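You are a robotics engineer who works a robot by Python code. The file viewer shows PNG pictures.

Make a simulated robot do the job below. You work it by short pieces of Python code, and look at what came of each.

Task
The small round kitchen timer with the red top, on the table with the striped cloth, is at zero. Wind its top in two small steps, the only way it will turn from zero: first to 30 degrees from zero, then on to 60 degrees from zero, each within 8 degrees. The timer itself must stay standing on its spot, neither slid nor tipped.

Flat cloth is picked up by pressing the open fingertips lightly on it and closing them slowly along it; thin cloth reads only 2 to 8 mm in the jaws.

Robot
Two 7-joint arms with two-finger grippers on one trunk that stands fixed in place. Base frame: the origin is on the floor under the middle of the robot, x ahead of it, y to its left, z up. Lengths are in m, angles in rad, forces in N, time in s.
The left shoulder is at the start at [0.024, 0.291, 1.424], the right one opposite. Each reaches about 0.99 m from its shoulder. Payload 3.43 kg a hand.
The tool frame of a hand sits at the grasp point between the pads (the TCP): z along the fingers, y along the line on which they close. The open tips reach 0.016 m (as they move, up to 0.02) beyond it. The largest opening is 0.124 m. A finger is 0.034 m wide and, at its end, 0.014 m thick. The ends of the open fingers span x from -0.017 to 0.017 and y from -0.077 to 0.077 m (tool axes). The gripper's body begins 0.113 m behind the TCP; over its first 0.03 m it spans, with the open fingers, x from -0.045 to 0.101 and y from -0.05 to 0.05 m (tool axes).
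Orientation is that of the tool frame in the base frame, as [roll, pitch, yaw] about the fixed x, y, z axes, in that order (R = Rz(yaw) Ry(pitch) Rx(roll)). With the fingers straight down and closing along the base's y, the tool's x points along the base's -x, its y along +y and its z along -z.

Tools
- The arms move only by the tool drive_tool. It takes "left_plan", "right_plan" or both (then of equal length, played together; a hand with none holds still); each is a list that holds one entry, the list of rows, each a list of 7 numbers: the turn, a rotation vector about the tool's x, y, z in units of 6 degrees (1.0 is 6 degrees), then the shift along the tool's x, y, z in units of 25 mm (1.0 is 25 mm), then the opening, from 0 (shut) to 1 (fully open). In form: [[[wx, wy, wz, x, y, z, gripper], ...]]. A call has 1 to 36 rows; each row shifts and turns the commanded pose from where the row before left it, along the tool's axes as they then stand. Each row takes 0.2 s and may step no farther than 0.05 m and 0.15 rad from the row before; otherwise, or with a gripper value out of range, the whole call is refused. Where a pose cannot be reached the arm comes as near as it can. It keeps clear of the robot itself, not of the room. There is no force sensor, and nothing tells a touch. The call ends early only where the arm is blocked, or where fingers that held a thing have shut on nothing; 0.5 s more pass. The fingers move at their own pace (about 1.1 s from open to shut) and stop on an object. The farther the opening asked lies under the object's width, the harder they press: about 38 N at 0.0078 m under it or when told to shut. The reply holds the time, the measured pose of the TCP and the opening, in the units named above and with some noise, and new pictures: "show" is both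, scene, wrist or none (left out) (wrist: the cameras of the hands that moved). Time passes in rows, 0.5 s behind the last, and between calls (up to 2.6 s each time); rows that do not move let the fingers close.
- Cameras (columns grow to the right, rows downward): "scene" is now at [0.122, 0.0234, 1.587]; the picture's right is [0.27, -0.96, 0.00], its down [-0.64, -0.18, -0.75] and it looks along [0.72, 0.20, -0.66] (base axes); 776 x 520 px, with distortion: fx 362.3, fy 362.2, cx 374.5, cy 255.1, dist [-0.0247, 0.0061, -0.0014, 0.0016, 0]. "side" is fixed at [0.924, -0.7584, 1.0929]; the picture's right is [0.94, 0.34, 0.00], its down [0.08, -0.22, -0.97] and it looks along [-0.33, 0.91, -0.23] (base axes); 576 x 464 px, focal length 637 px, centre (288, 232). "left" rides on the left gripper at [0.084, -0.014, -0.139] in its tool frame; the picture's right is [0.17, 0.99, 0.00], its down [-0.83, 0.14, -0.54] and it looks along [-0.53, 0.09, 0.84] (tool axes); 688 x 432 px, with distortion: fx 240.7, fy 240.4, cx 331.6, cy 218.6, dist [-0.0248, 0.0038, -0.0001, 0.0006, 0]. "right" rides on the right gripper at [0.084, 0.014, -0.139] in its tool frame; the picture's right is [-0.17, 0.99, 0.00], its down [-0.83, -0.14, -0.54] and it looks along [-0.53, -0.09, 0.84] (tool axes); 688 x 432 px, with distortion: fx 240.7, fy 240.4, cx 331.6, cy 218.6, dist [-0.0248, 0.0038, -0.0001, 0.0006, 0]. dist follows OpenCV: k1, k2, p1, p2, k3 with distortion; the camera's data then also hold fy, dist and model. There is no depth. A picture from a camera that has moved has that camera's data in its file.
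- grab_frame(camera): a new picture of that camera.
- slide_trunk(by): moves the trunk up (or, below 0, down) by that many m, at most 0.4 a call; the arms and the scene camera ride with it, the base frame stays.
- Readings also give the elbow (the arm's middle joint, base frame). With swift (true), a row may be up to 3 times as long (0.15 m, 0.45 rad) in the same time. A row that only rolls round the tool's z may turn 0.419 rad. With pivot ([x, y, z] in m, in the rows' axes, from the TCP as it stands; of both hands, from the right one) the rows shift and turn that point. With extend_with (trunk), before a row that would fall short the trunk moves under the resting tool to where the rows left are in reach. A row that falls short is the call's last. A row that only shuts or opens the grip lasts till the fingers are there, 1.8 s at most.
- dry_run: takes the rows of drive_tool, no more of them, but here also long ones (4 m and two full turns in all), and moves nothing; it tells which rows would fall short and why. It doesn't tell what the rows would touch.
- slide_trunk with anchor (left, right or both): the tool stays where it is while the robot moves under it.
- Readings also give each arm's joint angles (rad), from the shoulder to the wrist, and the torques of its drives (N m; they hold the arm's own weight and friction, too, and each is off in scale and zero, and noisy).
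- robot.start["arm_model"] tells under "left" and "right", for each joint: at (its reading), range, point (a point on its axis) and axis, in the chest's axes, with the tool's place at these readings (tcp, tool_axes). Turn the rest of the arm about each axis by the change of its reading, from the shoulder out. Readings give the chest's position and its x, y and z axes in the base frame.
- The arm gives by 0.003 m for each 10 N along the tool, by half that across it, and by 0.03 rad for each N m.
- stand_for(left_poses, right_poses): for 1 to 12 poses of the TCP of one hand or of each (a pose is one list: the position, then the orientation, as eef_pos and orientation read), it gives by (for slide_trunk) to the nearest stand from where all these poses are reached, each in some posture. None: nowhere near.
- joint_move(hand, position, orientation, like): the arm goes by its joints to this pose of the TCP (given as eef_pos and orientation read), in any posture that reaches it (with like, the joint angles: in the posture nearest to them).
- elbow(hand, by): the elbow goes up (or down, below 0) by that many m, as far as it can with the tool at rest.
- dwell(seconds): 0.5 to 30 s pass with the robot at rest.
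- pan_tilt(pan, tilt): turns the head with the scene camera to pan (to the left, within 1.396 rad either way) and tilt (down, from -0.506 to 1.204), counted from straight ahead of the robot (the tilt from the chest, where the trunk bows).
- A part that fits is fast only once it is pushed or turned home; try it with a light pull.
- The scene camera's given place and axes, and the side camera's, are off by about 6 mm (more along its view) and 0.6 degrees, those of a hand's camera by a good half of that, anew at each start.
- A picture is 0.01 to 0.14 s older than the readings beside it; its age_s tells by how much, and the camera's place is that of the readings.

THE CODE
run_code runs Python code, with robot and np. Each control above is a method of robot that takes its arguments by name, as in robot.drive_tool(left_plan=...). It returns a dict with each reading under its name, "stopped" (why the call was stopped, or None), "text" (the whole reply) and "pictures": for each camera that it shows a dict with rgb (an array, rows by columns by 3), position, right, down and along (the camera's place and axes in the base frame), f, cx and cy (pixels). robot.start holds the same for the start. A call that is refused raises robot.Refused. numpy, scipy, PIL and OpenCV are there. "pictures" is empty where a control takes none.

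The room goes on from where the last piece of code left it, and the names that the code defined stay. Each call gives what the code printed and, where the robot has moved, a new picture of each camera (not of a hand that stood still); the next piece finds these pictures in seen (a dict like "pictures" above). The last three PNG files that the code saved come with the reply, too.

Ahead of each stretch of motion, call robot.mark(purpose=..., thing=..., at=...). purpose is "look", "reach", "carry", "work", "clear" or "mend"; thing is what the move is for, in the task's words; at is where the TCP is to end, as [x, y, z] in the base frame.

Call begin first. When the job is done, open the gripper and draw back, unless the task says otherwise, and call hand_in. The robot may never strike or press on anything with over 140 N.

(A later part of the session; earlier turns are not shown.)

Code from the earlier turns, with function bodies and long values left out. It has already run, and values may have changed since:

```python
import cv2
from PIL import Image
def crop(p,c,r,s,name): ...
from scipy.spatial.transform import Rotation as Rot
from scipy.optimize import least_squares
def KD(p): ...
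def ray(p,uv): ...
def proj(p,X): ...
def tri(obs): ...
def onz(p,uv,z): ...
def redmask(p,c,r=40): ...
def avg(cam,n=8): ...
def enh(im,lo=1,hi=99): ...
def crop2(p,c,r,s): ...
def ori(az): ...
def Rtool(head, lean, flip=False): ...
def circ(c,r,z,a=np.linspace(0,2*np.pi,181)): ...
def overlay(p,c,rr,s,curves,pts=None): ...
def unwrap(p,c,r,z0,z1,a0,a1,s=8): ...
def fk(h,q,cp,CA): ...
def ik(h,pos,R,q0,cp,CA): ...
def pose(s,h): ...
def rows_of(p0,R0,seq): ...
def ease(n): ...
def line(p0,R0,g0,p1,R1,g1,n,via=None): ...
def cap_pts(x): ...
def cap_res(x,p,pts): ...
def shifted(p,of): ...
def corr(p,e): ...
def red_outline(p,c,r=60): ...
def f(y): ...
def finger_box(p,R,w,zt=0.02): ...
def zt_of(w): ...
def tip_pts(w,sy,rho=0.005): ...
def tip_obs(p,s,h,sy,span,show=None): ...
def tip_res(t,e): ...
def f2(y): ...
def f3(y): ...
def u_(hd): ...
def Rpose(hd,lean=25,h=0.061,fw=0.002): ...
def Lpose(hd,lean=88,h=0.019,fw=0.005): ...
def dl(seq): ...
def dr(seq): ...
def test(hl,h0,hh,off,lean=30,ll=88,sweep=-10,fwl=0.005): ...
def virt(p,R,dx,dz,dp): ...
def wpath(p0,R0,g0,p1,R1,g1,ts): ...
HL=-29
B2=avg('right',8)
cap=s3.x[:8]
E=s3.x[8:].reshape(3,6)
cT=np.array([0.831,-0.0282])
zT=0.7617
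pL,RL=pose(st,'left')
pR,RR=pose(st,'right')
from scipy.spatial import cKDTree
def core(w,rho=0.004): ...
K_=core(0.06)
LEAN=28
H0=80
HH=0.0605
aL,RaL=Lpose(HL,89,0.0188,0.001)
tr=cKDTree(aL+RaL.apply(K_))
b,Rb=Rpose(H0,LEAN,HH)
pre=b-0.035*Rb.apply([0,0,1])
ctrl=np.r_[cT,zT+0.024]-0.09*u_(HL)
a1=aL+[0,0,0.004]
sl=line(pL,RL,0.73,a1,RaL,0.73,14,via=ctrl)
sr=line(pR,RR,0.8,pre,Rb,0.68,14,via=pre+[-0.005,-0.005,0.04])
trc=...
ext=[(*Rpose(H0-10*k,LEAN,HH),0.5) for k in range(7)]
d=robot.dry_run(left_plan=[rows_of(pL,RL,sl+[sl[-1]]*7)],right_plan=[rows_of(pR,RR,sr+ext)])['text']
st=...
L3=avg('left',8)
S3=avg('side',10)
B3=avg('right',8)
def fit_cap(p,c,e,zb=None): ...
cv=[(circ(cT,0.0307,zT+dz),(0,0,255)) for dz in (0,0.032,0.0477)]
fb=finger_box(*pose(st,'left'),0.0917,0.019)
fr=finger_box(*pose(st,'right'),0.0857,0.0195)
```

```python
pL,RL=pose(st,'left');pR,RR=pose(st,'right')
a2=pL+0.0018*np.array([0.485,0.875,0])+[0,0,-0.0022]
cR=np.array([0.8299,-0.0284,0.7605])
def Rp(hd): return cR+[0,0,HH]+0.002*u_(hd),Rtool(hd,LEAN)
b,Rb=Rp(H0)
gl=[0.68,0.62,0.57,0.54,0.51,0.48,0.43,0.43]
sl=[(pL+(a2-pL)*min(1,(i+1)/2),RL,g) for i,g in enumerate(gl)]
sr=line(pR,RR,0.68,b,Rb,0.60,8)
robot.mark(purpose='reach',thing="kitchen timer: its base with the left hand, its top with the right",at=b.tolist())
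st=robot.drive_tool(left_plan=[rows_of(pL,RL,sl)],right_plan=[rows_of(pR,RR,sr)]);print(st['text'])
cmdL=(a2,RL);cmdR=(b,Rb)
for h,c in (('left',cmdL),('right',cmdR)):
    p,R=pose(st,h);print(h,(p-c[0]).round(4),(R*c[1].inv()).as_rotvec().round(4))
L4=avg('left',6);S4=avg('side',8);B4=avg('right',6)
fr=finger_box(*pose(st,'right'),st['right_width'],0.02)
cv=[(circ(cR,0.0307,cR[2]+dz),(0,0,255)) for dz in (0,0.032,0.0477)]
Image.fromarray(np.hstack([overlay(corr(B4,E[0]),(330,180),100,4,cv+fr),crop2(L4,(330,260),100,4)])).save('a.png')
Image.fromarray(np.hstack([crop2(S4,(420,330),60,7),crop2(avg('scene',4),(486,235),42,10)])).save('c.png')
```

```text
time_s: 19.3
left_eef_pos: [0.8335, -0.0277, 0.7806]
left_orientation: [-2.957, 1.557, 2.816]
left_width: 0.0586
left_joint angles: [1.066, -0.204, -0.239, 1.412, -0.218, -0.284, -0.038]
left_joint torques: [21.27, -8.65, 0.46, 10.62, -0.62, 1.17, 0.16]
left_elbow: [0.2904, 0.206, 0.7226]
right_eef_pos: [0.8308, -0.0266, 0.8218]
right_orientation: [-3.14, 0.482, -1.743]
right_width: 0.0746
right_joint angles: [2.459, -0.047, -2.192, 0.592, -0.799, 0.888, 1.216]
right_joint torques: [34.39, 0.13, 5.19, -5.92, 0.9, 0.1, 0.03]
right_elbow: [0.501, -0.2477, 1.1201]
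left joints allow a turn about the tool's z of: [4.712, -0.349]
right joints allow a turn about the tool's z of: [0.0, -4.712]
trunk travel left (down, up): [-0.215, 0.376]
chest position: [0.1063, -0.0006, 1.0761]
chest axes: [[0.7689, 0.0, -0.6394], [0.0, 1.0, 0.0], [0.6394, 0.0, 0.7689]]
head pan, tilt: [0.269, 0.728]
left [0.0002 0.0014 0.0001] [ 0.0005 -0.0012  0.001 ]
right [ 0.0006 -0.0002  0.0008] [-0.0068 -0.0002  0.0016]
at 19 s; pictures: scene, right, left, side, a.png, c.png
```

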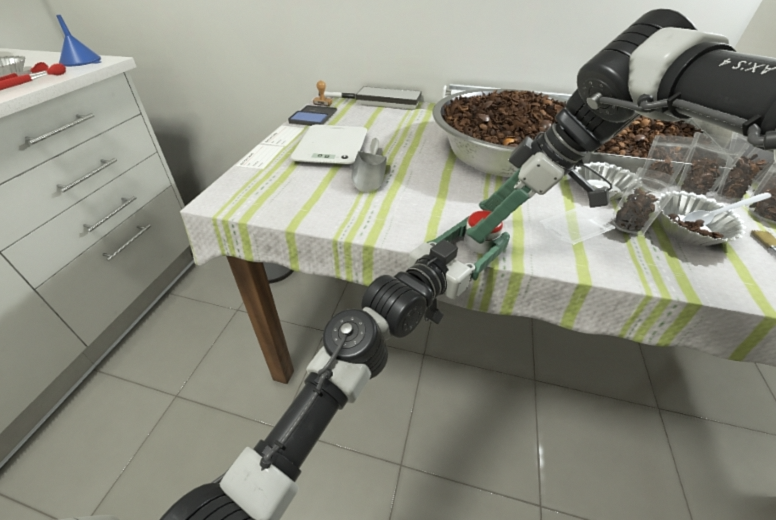

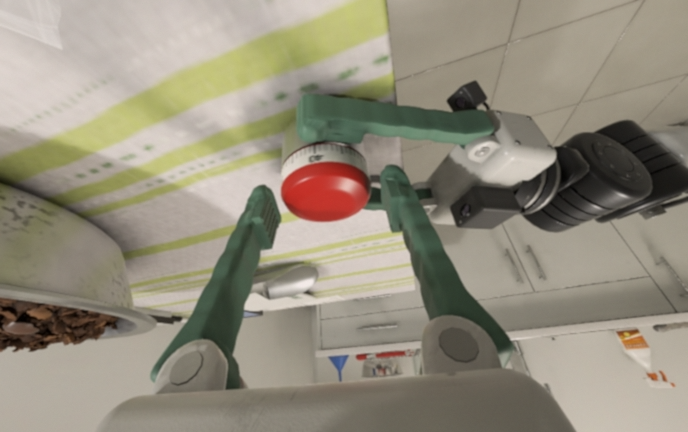

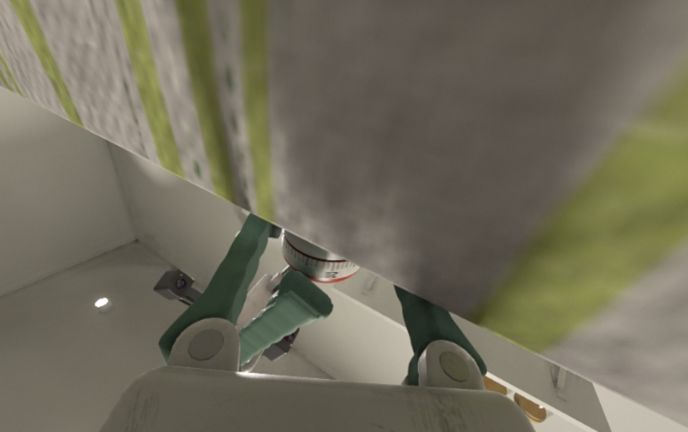

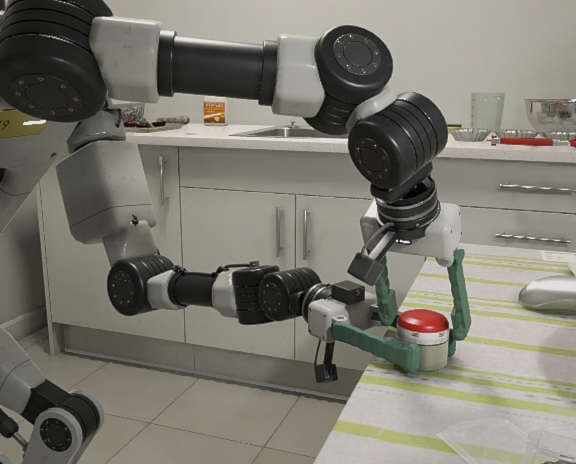

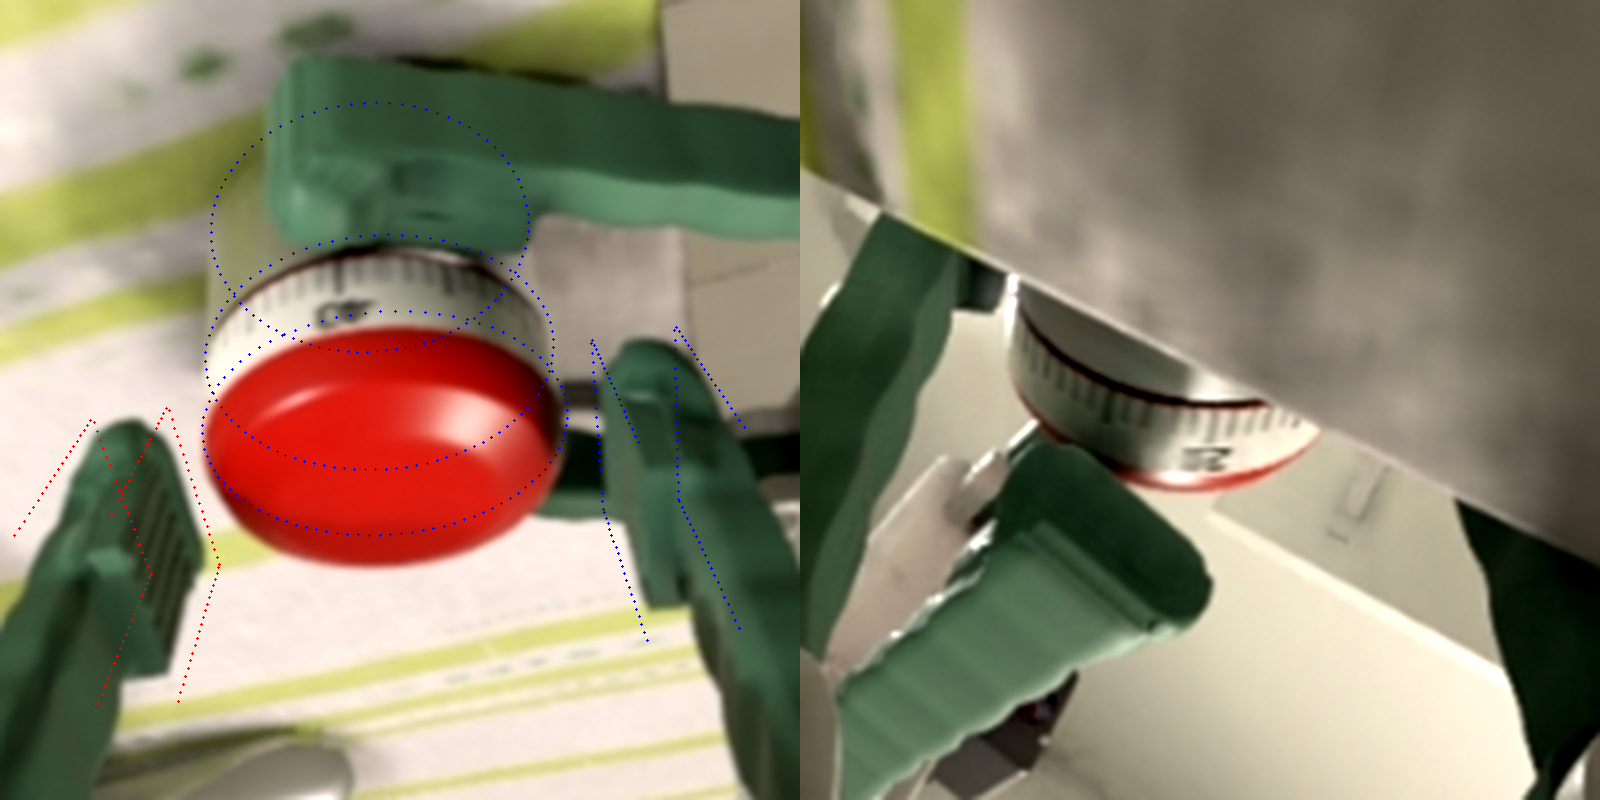

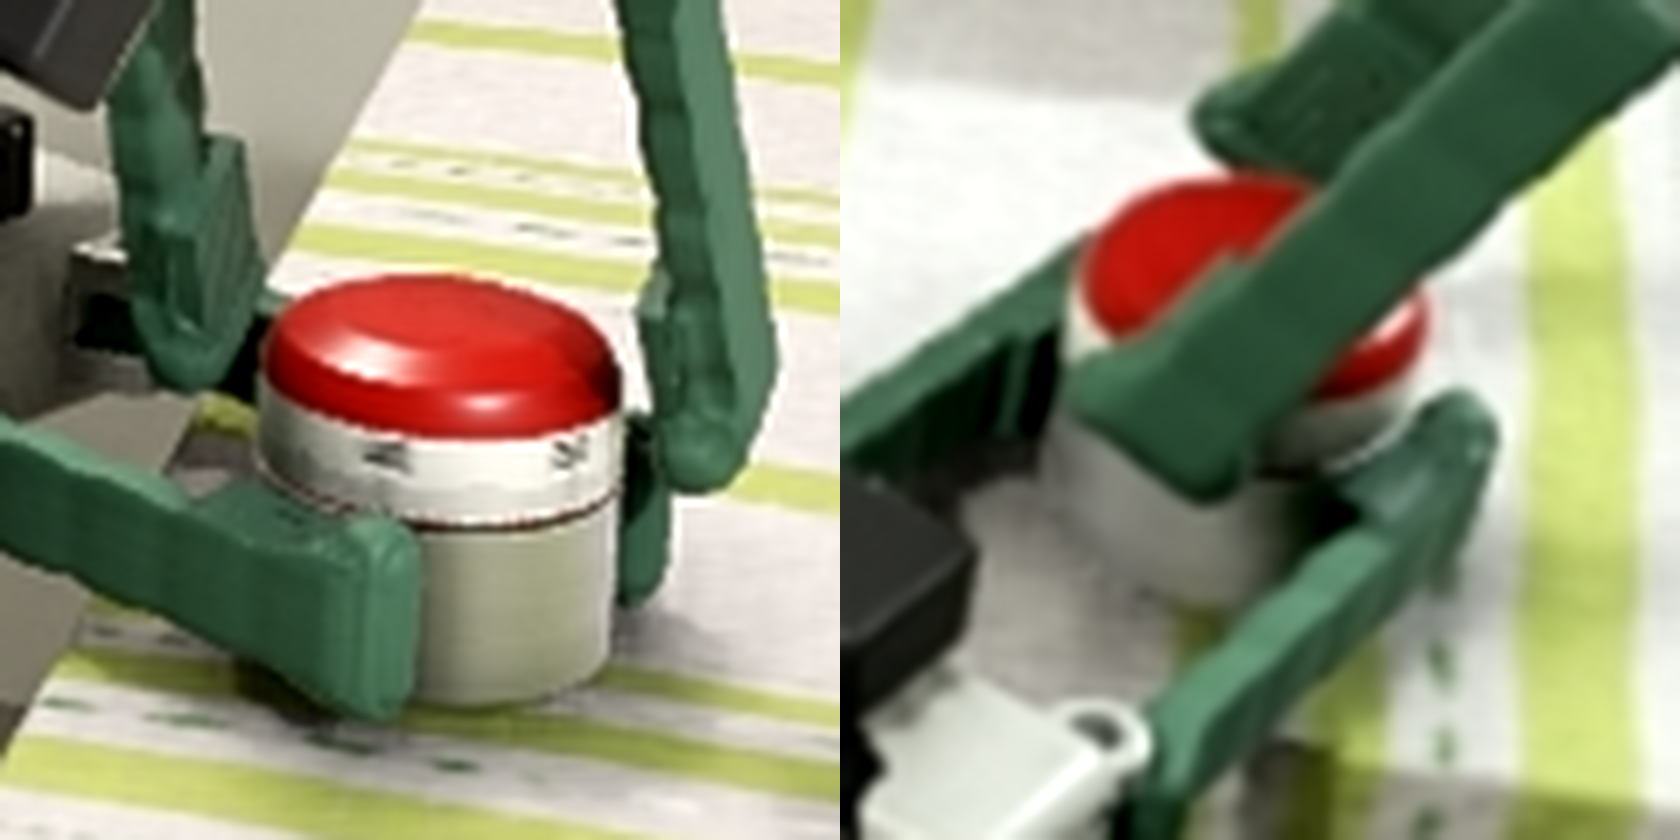

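```python
print(fit_cap(B4,(324,190),E[0],0.7611+0.0477))
pR,RR=pose(st,'right');st4=st
piv=np.array([0.8315,-0.0266,0])
def turned(a):
    Q=Rot.from_euler('z',-a,degrees=True);return piv+Q.apply(pR0-piv),Q*RR0
pR0,RR0=pR,RR;GR=0.465
def strip(p,e,a0,a1,c=None):
    c=piv if c is None else c
    return enh(unwrap(corr(p,e),c,0.0307,zT+0.026,zT+0.051,a0,a1,12))
def strips(L,S,B):
    o=[]
    for p,e,a0 in ((L,E[1],80),(S,E[2],200),(B,E[0],160)):
        u=strip(p,e,a0,a0+150).copy()
        for a in range(a0,a0+151,10):
            x=int((a-a0)/150*(u.shape[1]-1));cv2.line(u,(x,u.shape[0]-25),(x,u.shape[0]),(0,0,255),1);cv2.putText(u,str(a),(x+2,u.shape[0]-6),0,0.5,(0,0,255),1)
        o.append(u)
    return np.vstack(o)
ref=strips(L4,S4,B4)
print(dr([(*turned(a),GR) for a in range(0,64,7)]))
seq=[(pR,RR,0.53),(pR,RR,GR)]+[(*turned(a),GR) for a in (2,5,8)]
robot.mark(purpose='work',thing="kitchen timer's red top",at=turned(30)[0].tolist())
st=robot.drive_tool(right_plan=[rows_of(pR,RR,seq)]);print(st['text']);ang=8
def rep():
    p,R=pose(st,'right');print('right',(p-turned(ang)[0]).round(4),np.degrees((R*RR0.inv()).as_rotvec()).round(2))
    p,R=pose(st,'left');p0,R0=pose(st4,'left');print('left',(p-p0).round(4),np.degrees((R*R0.inv()).as_rotvec()).round(2))
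rep()
L5=avg('left',4);S5=avg('side',4);B5=avg('right',4)
Image.fromarray(np.hstack([ref,strips(L5,S5,B5)])).save('a.png')
```

```text
(array([ 0.8315, -0.0263]), np.float64(0.97))
every row is in reach
time_s: 21.2
left_eef_pos: [0.8336, -0.0277, 0.7806]
left_orientation: [-3.033, 1.552, 2.74]
left_width: 0.0586
left_joint angles: [1.068, -0.204, -0.239, 1.414, -0.22, -0.286, -0.038]
left_joint torques: [20.27, -9.09, 1.01, 9.6, -0.38, 1.32, 0.22]
left_elbow: [0.289, 0.2057, 0.7241]
right_eef_pos: [0.8309, -0.0266, 0.8217]
right_orientation: [-3.139, 0.488, -1.886]
right_width: 0.0615
right_joint angles: [2.463, 0.026, -2.046, 0.728, -0.866, 0.681, 1.312]
right_joint torques: [34.77, 0.46, 6.38, -4.9, 1.04, -0.19, -0.07]
right_elbow: [0.5027, -0.2711, 1.1268]
right joints allow a turn about the tool's z of: [1.92, -4.887]
trunk travel left (down, up): [-0.215, 0.376]
chest position: [0.1064, -0.0006, 1.076]
chest axes: [[0.7688, 0.0001, -0.6395], [0.0, 1.0, 0.0], [0.6395, 0.0, 0.7688]]
head pan, tilt: [0.269, 0.728]
right [ 0.0001 -0.0001 -0.0001] [ 0.32 -0.13 -8.22]
left [0.0001 0.     0.    ] [ 0.17  0.24 -0.  ]
at 21 s; pictures: scene, right, left, side, a.png
```

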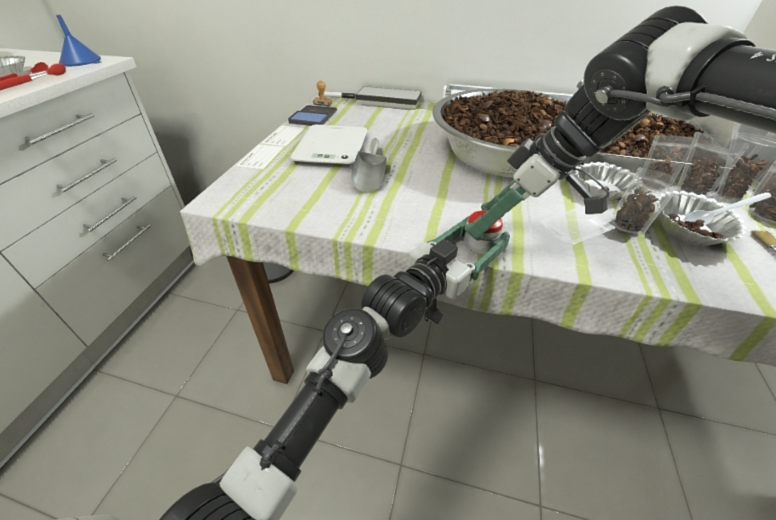

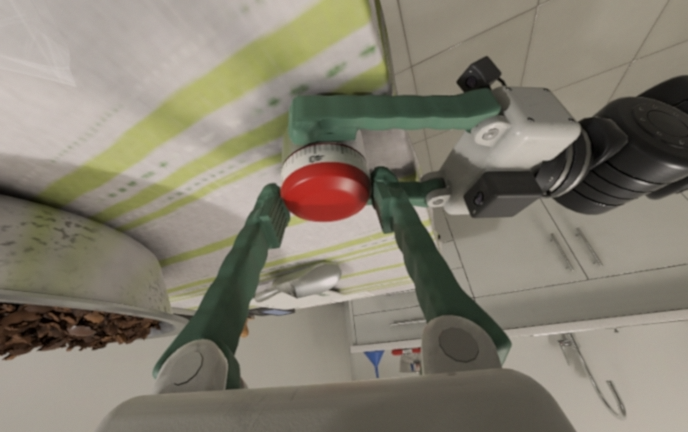

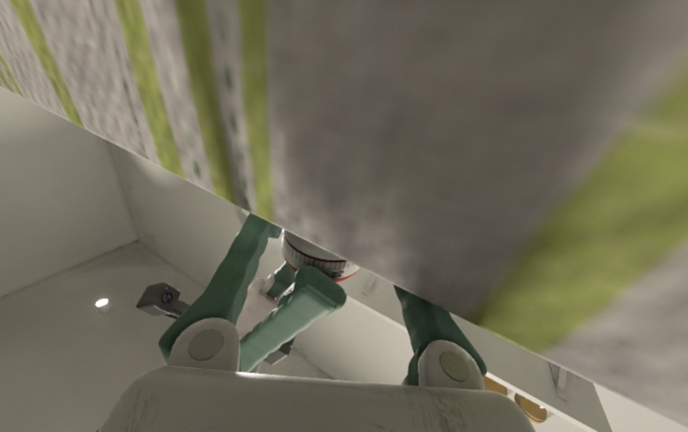

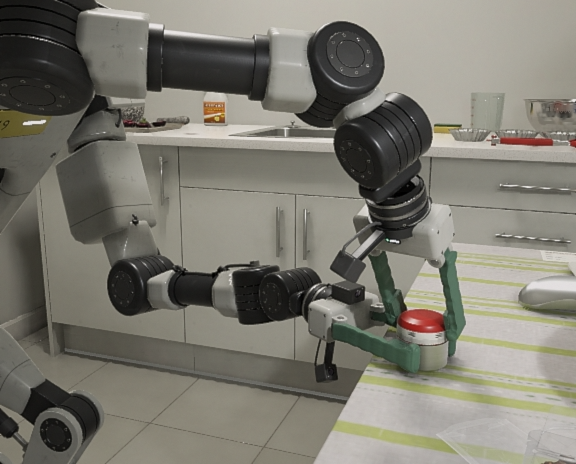

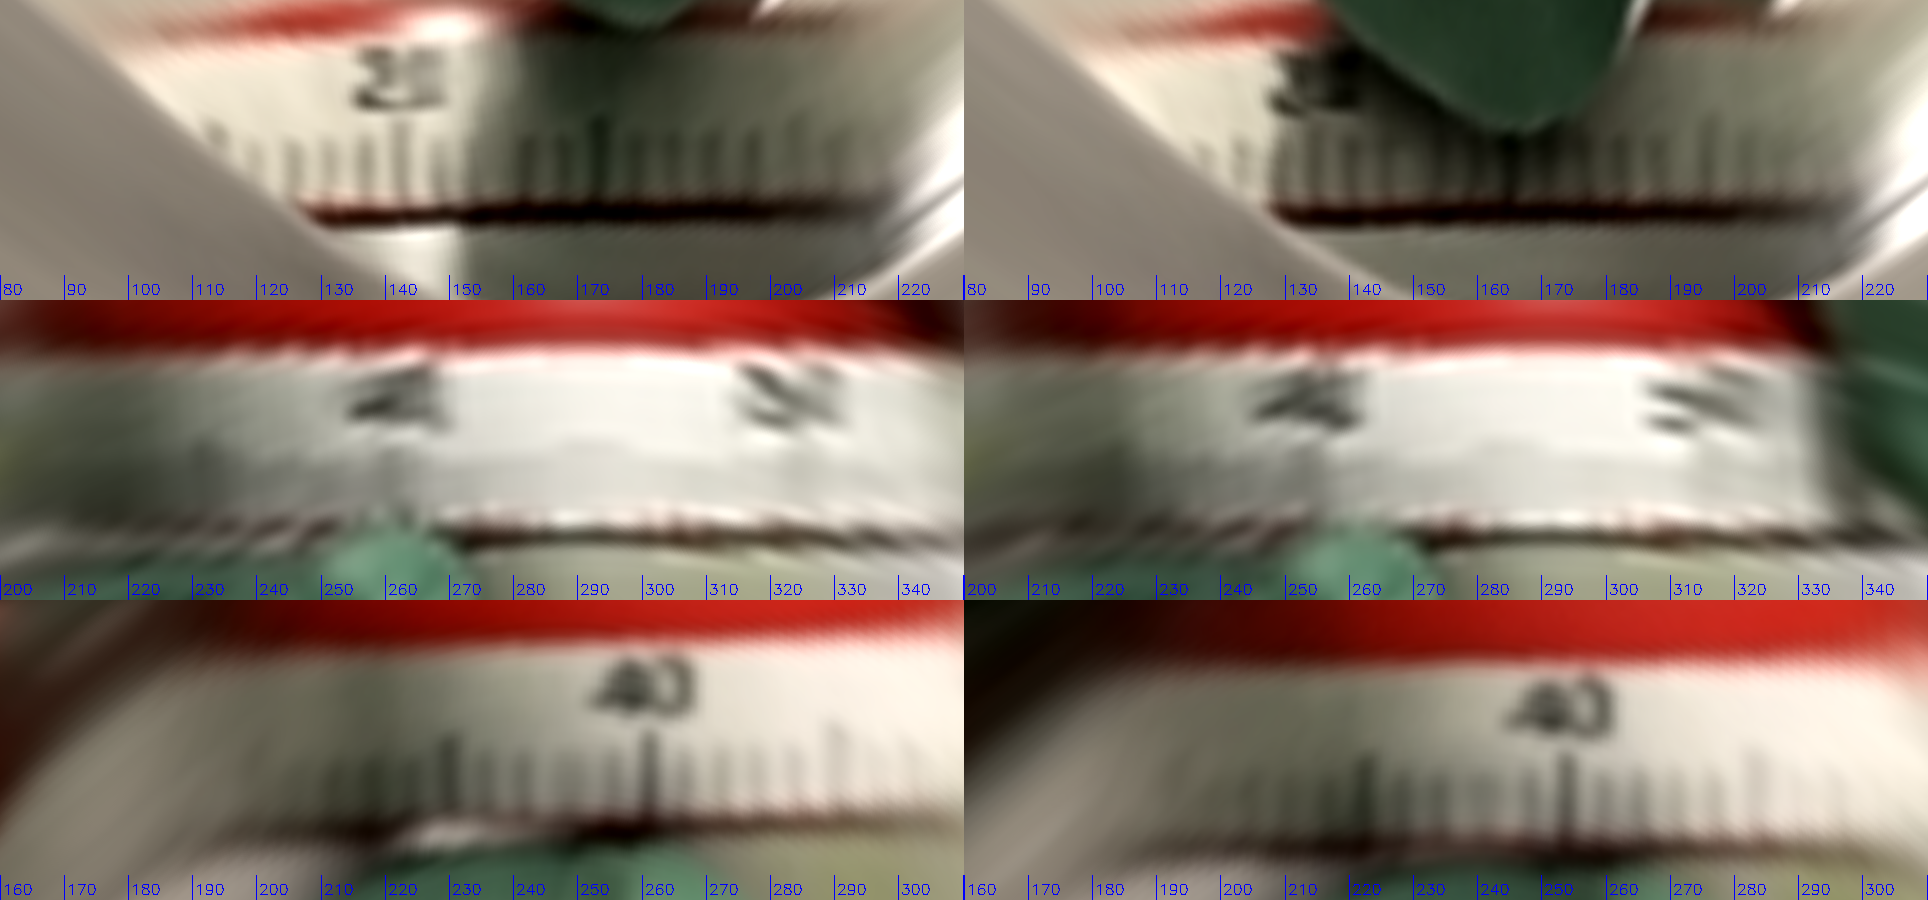

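```python
seq=[(*turned(8+22*s_),GR) for s_ in ease(7)];seq+=[seq[-1]]*4
robot.mark(purpose='work',thing="kitchen timer's red top, to 30 degrees",at=turned(30)[0].tolist())
st=robot.drive_tool(right_plan=[rows_of(*turned(8),seq)]);ang=30;print(st['stopped'],st['time_s'],st['left_width'],st['right_width']);rep()
L5=avg('left',4);S5=avg('side',4);B5=avg('right',4)
Image.fromarray(np.hstack([ref,strips(L5,S5,B5)])).save('a.png')
```

```text
None 23.5 0.0586 0.0615
right [0.0008 0.0013 0.    ] [  0.36  -0.04 -30.02]
left [0.0005 0.     0.    ] [0.01 0.06 0.06]
at 24 s; pictures: scene, right, left, side, a.png
```

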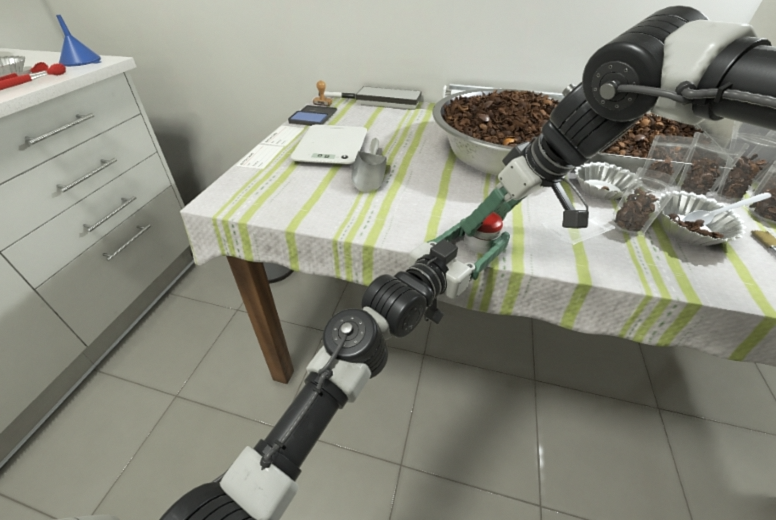

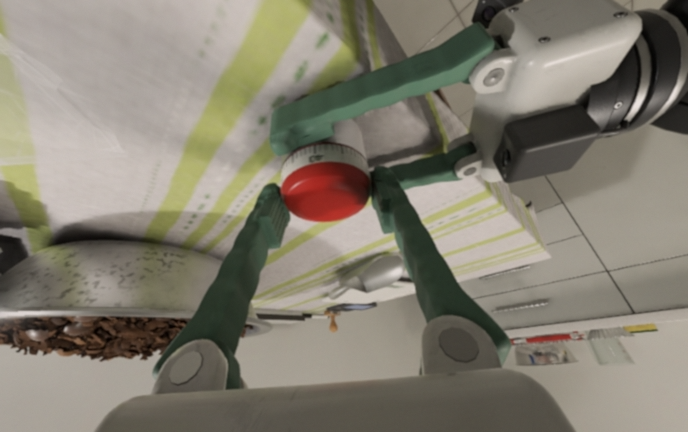

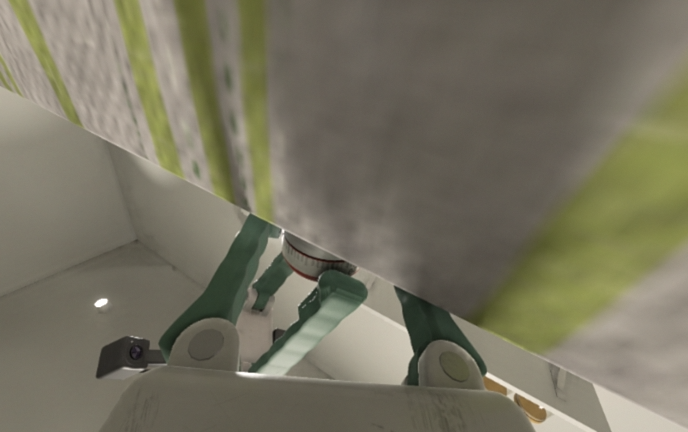

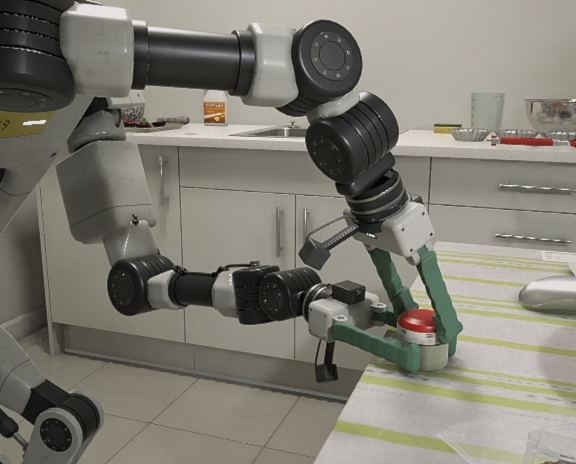

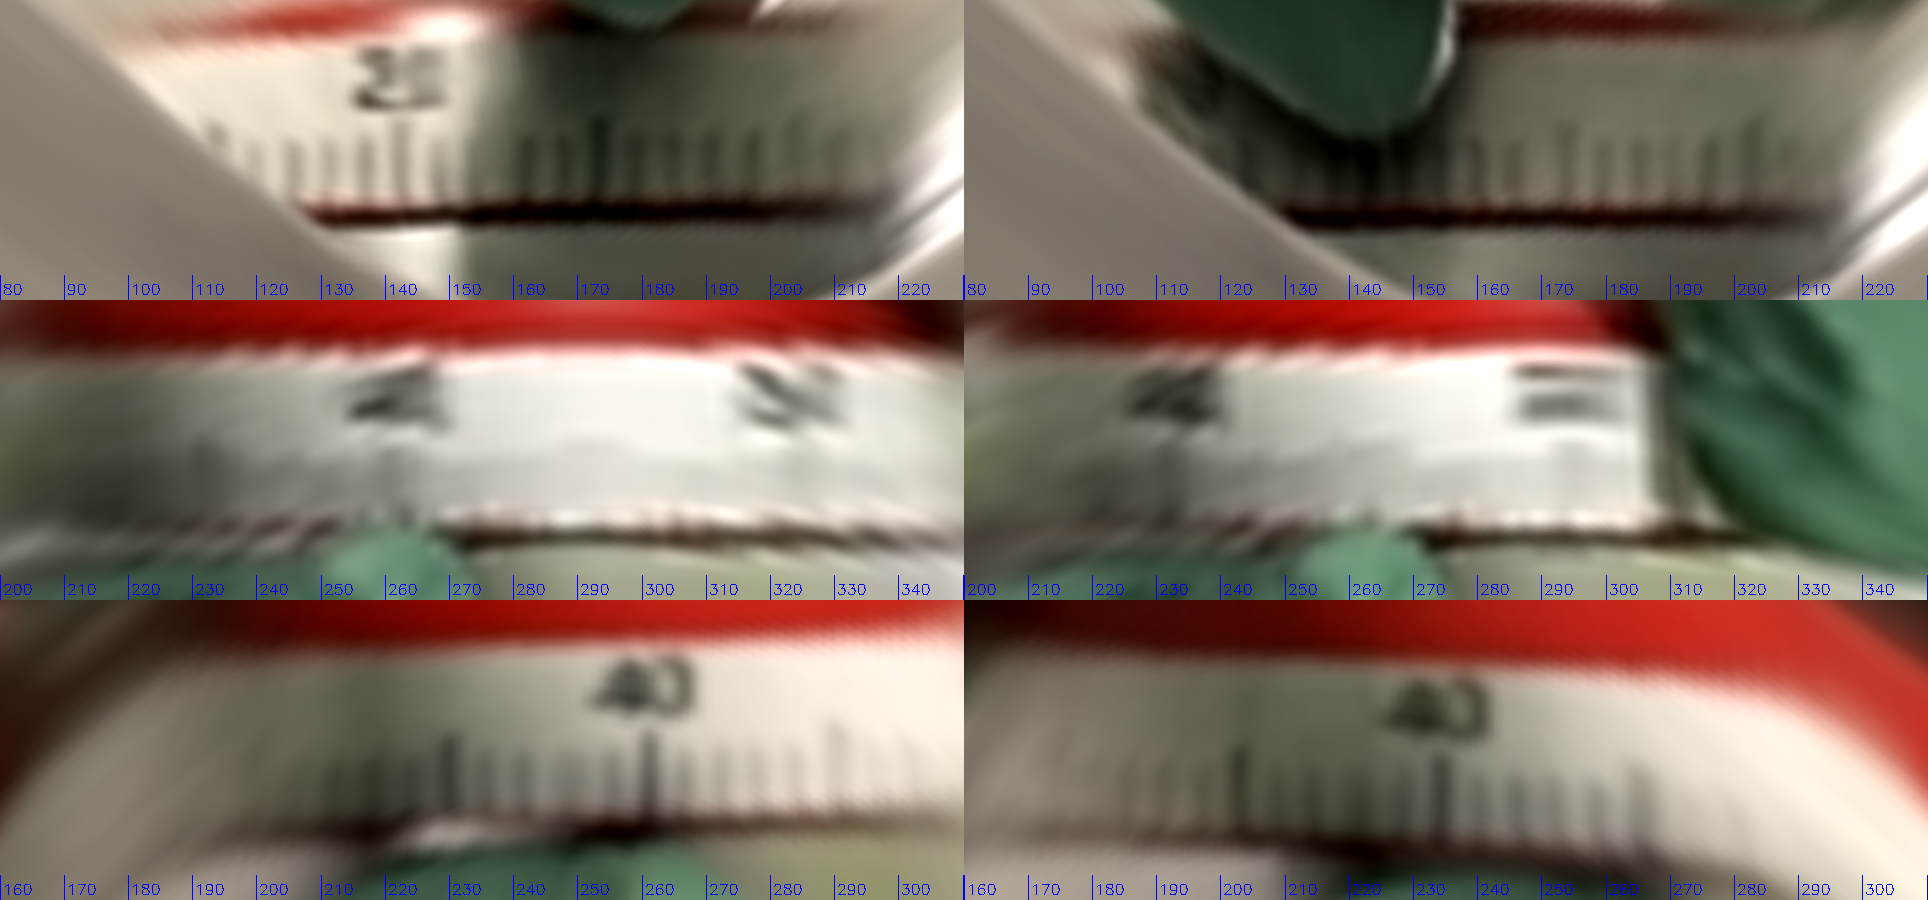

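```python
seq=[(*turned(30),GR)]*5+[(*turned(30+30*s_),GR) for s_ in ease(9)]
robot.mark(purpose='work',thing="kitchen timer's red top, on to 60 degrees",at=turned(60)[0].tolist())
st=robot.drive_tool(right_plan=[rows_of(*turned(30),seq)]);ang=60;print(st['stopped'],st['time_s'],st['left_width'],st['right_width']);rep()
L5=avg('left',4);S5=avg('side',4);B5=avg('right',4)
Image.fromarray(np.hstack([ref,strips(L5,S5,B5)])).save('a.png')
Image.fromarray(np.hstack([crop2(S5,(420,330),60,7),crop2(avg('scene',4),(486,235),42,10)])).save('c.png')
```

```text
None 26.6 0.0586 0.0615
right [0.0002 0.0007 0.0001] [  0.23  -0.19 -60.16]
left [-0.0001  0.      0.0001] [-0.13 -0.2  -0.06]
at 27 s; pictures: scene, right, left, side, a.png, c.png
```

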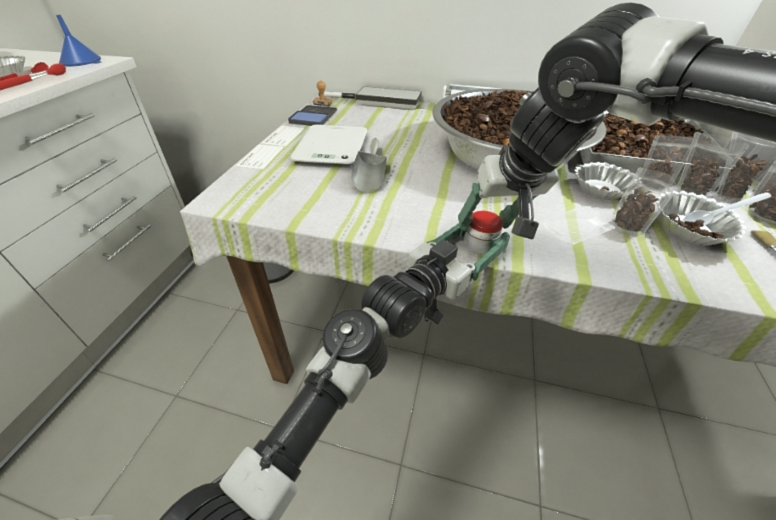

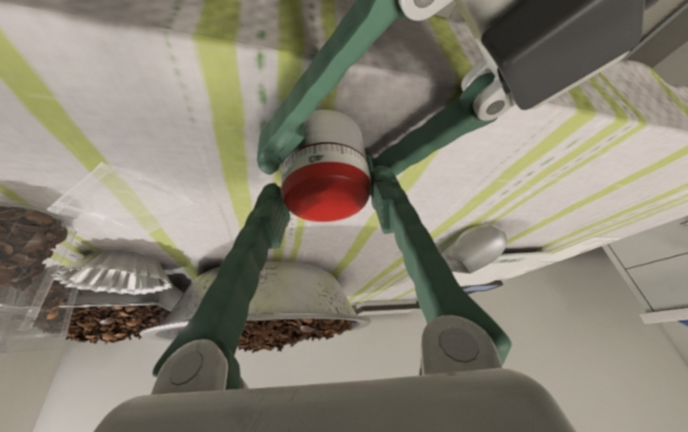

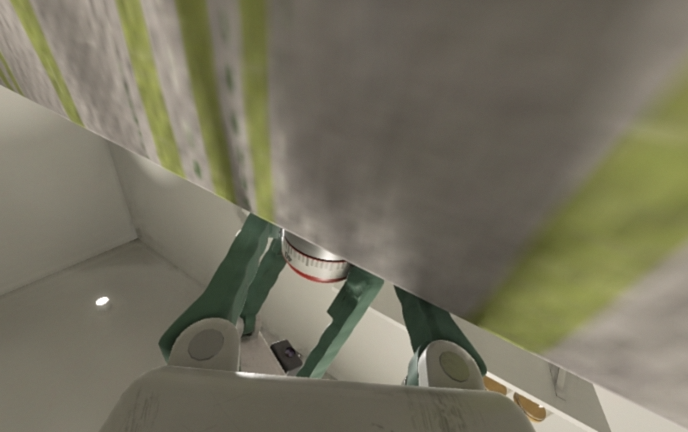

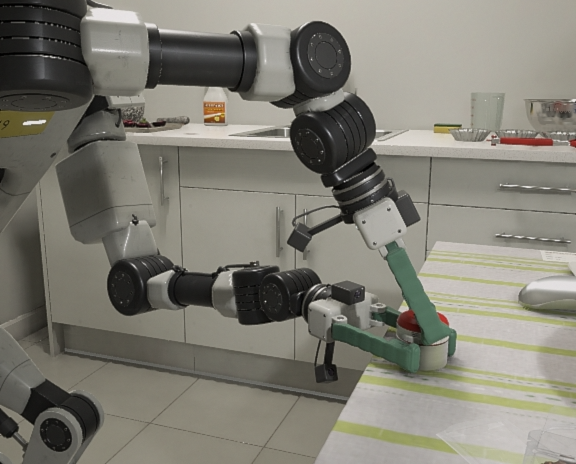

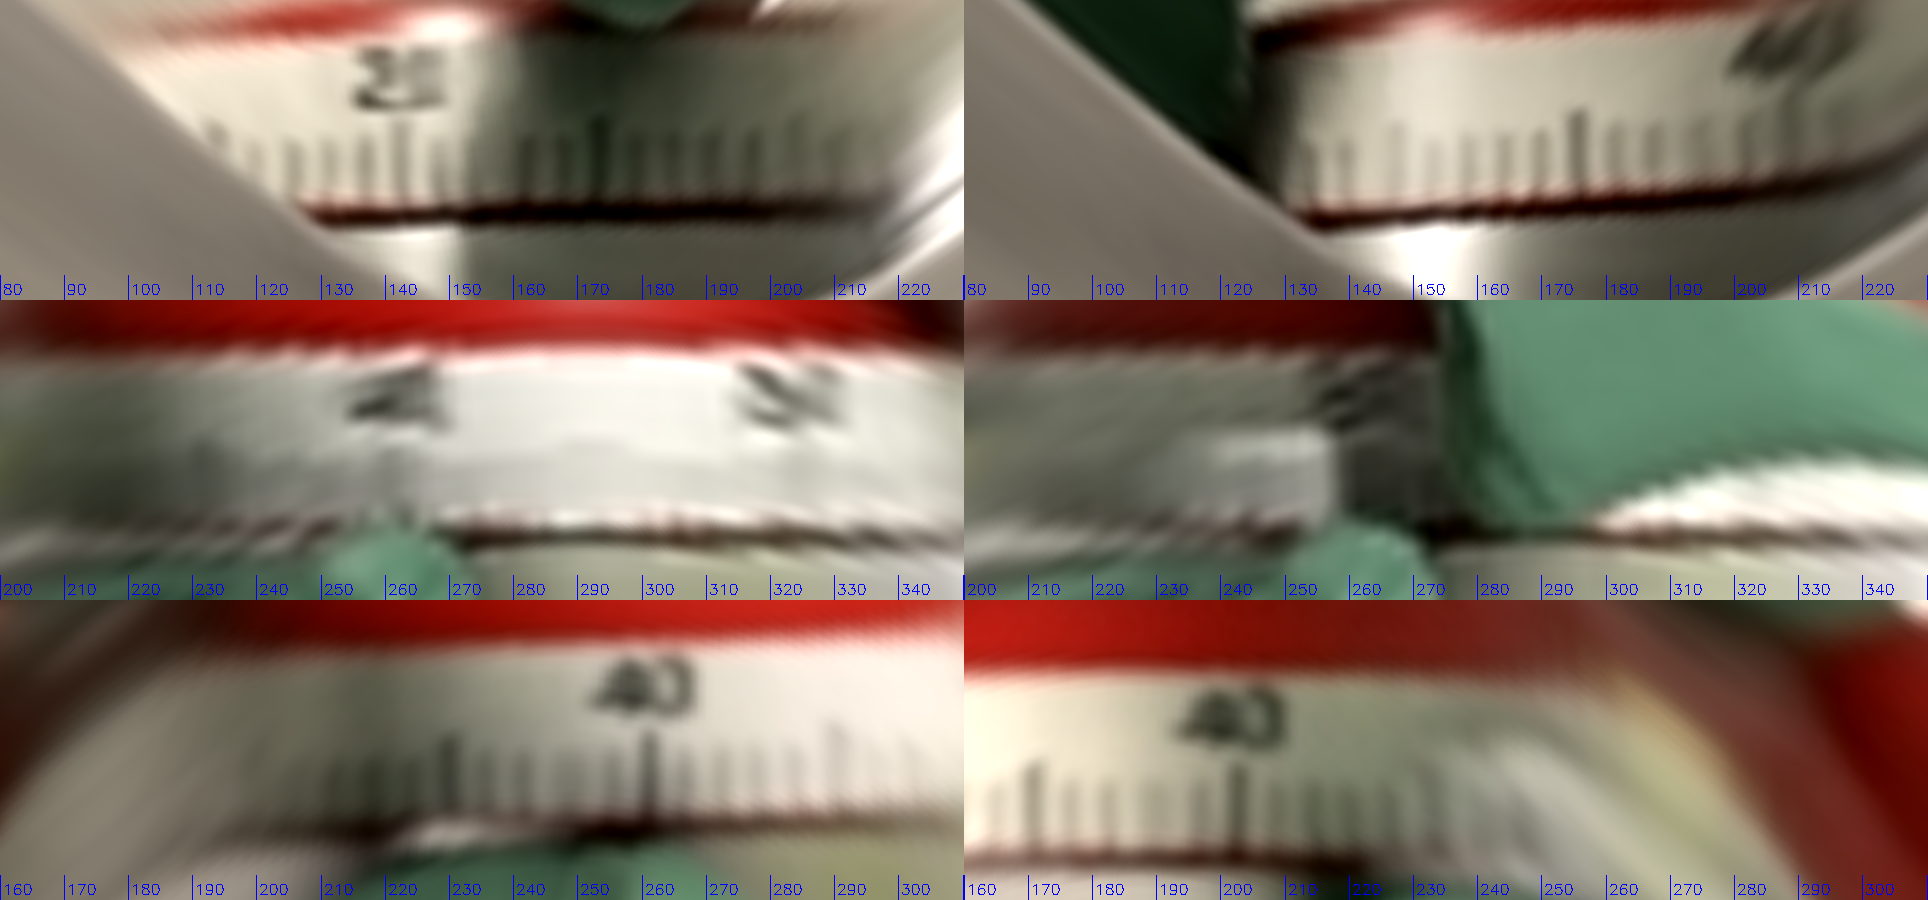

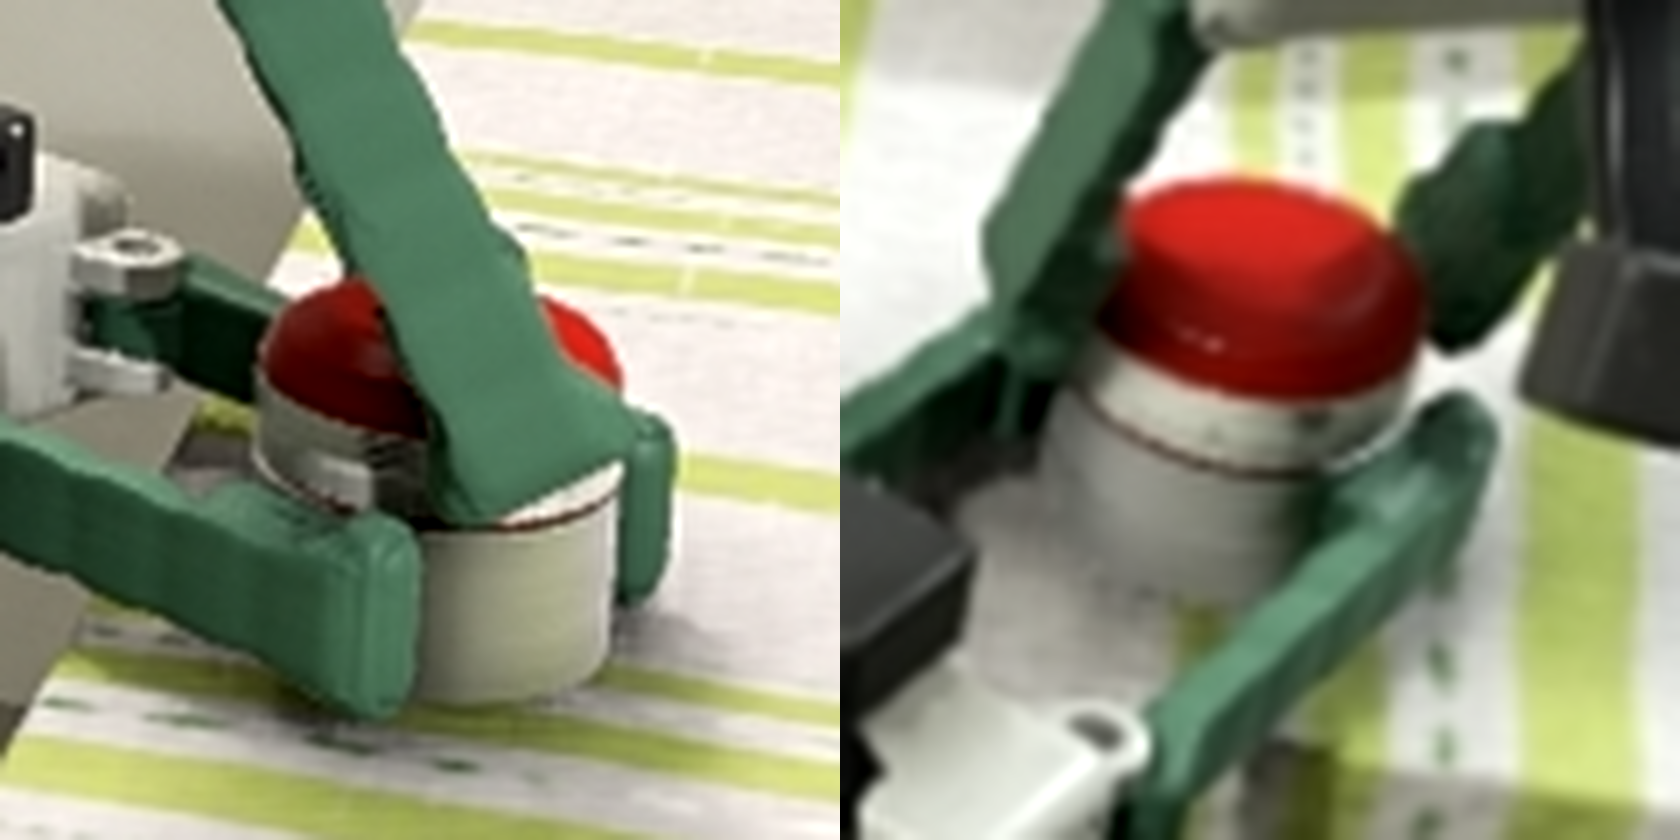

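```python
p6,R6=turned(60);pe=p6-0.13*R6.apply([0,0,1])
seq=[(p6,R6,0.62)]+line(p6,R6,0.62,pe,R6,1.0,8)
d=robot.dry_run(right_plan=[rows_of(p6,R6,seq)])['text'];print(d)
if 'every row' in d:
    robot.mark(purpose='clear',thing="kitchen timer's red top",at=pe.tolist())
    st=robot.drive_tool(right_plan=[rows_of(p6,R6,seq)]);print(st['stopped'],st['time_s'],st['left_width'],st['right_width'])
    L6=avg('left',8);S6=avg('side',4);B6=avg('right',8)
    Image.fromarray(np.hstack([ref,strips(L6,S6,B6)])).save('a.png')
```

```text
every row is in reach
None 29.1 0.0586 0.1221
at 29 s; pictures: scene, right, left, side, a.png
```

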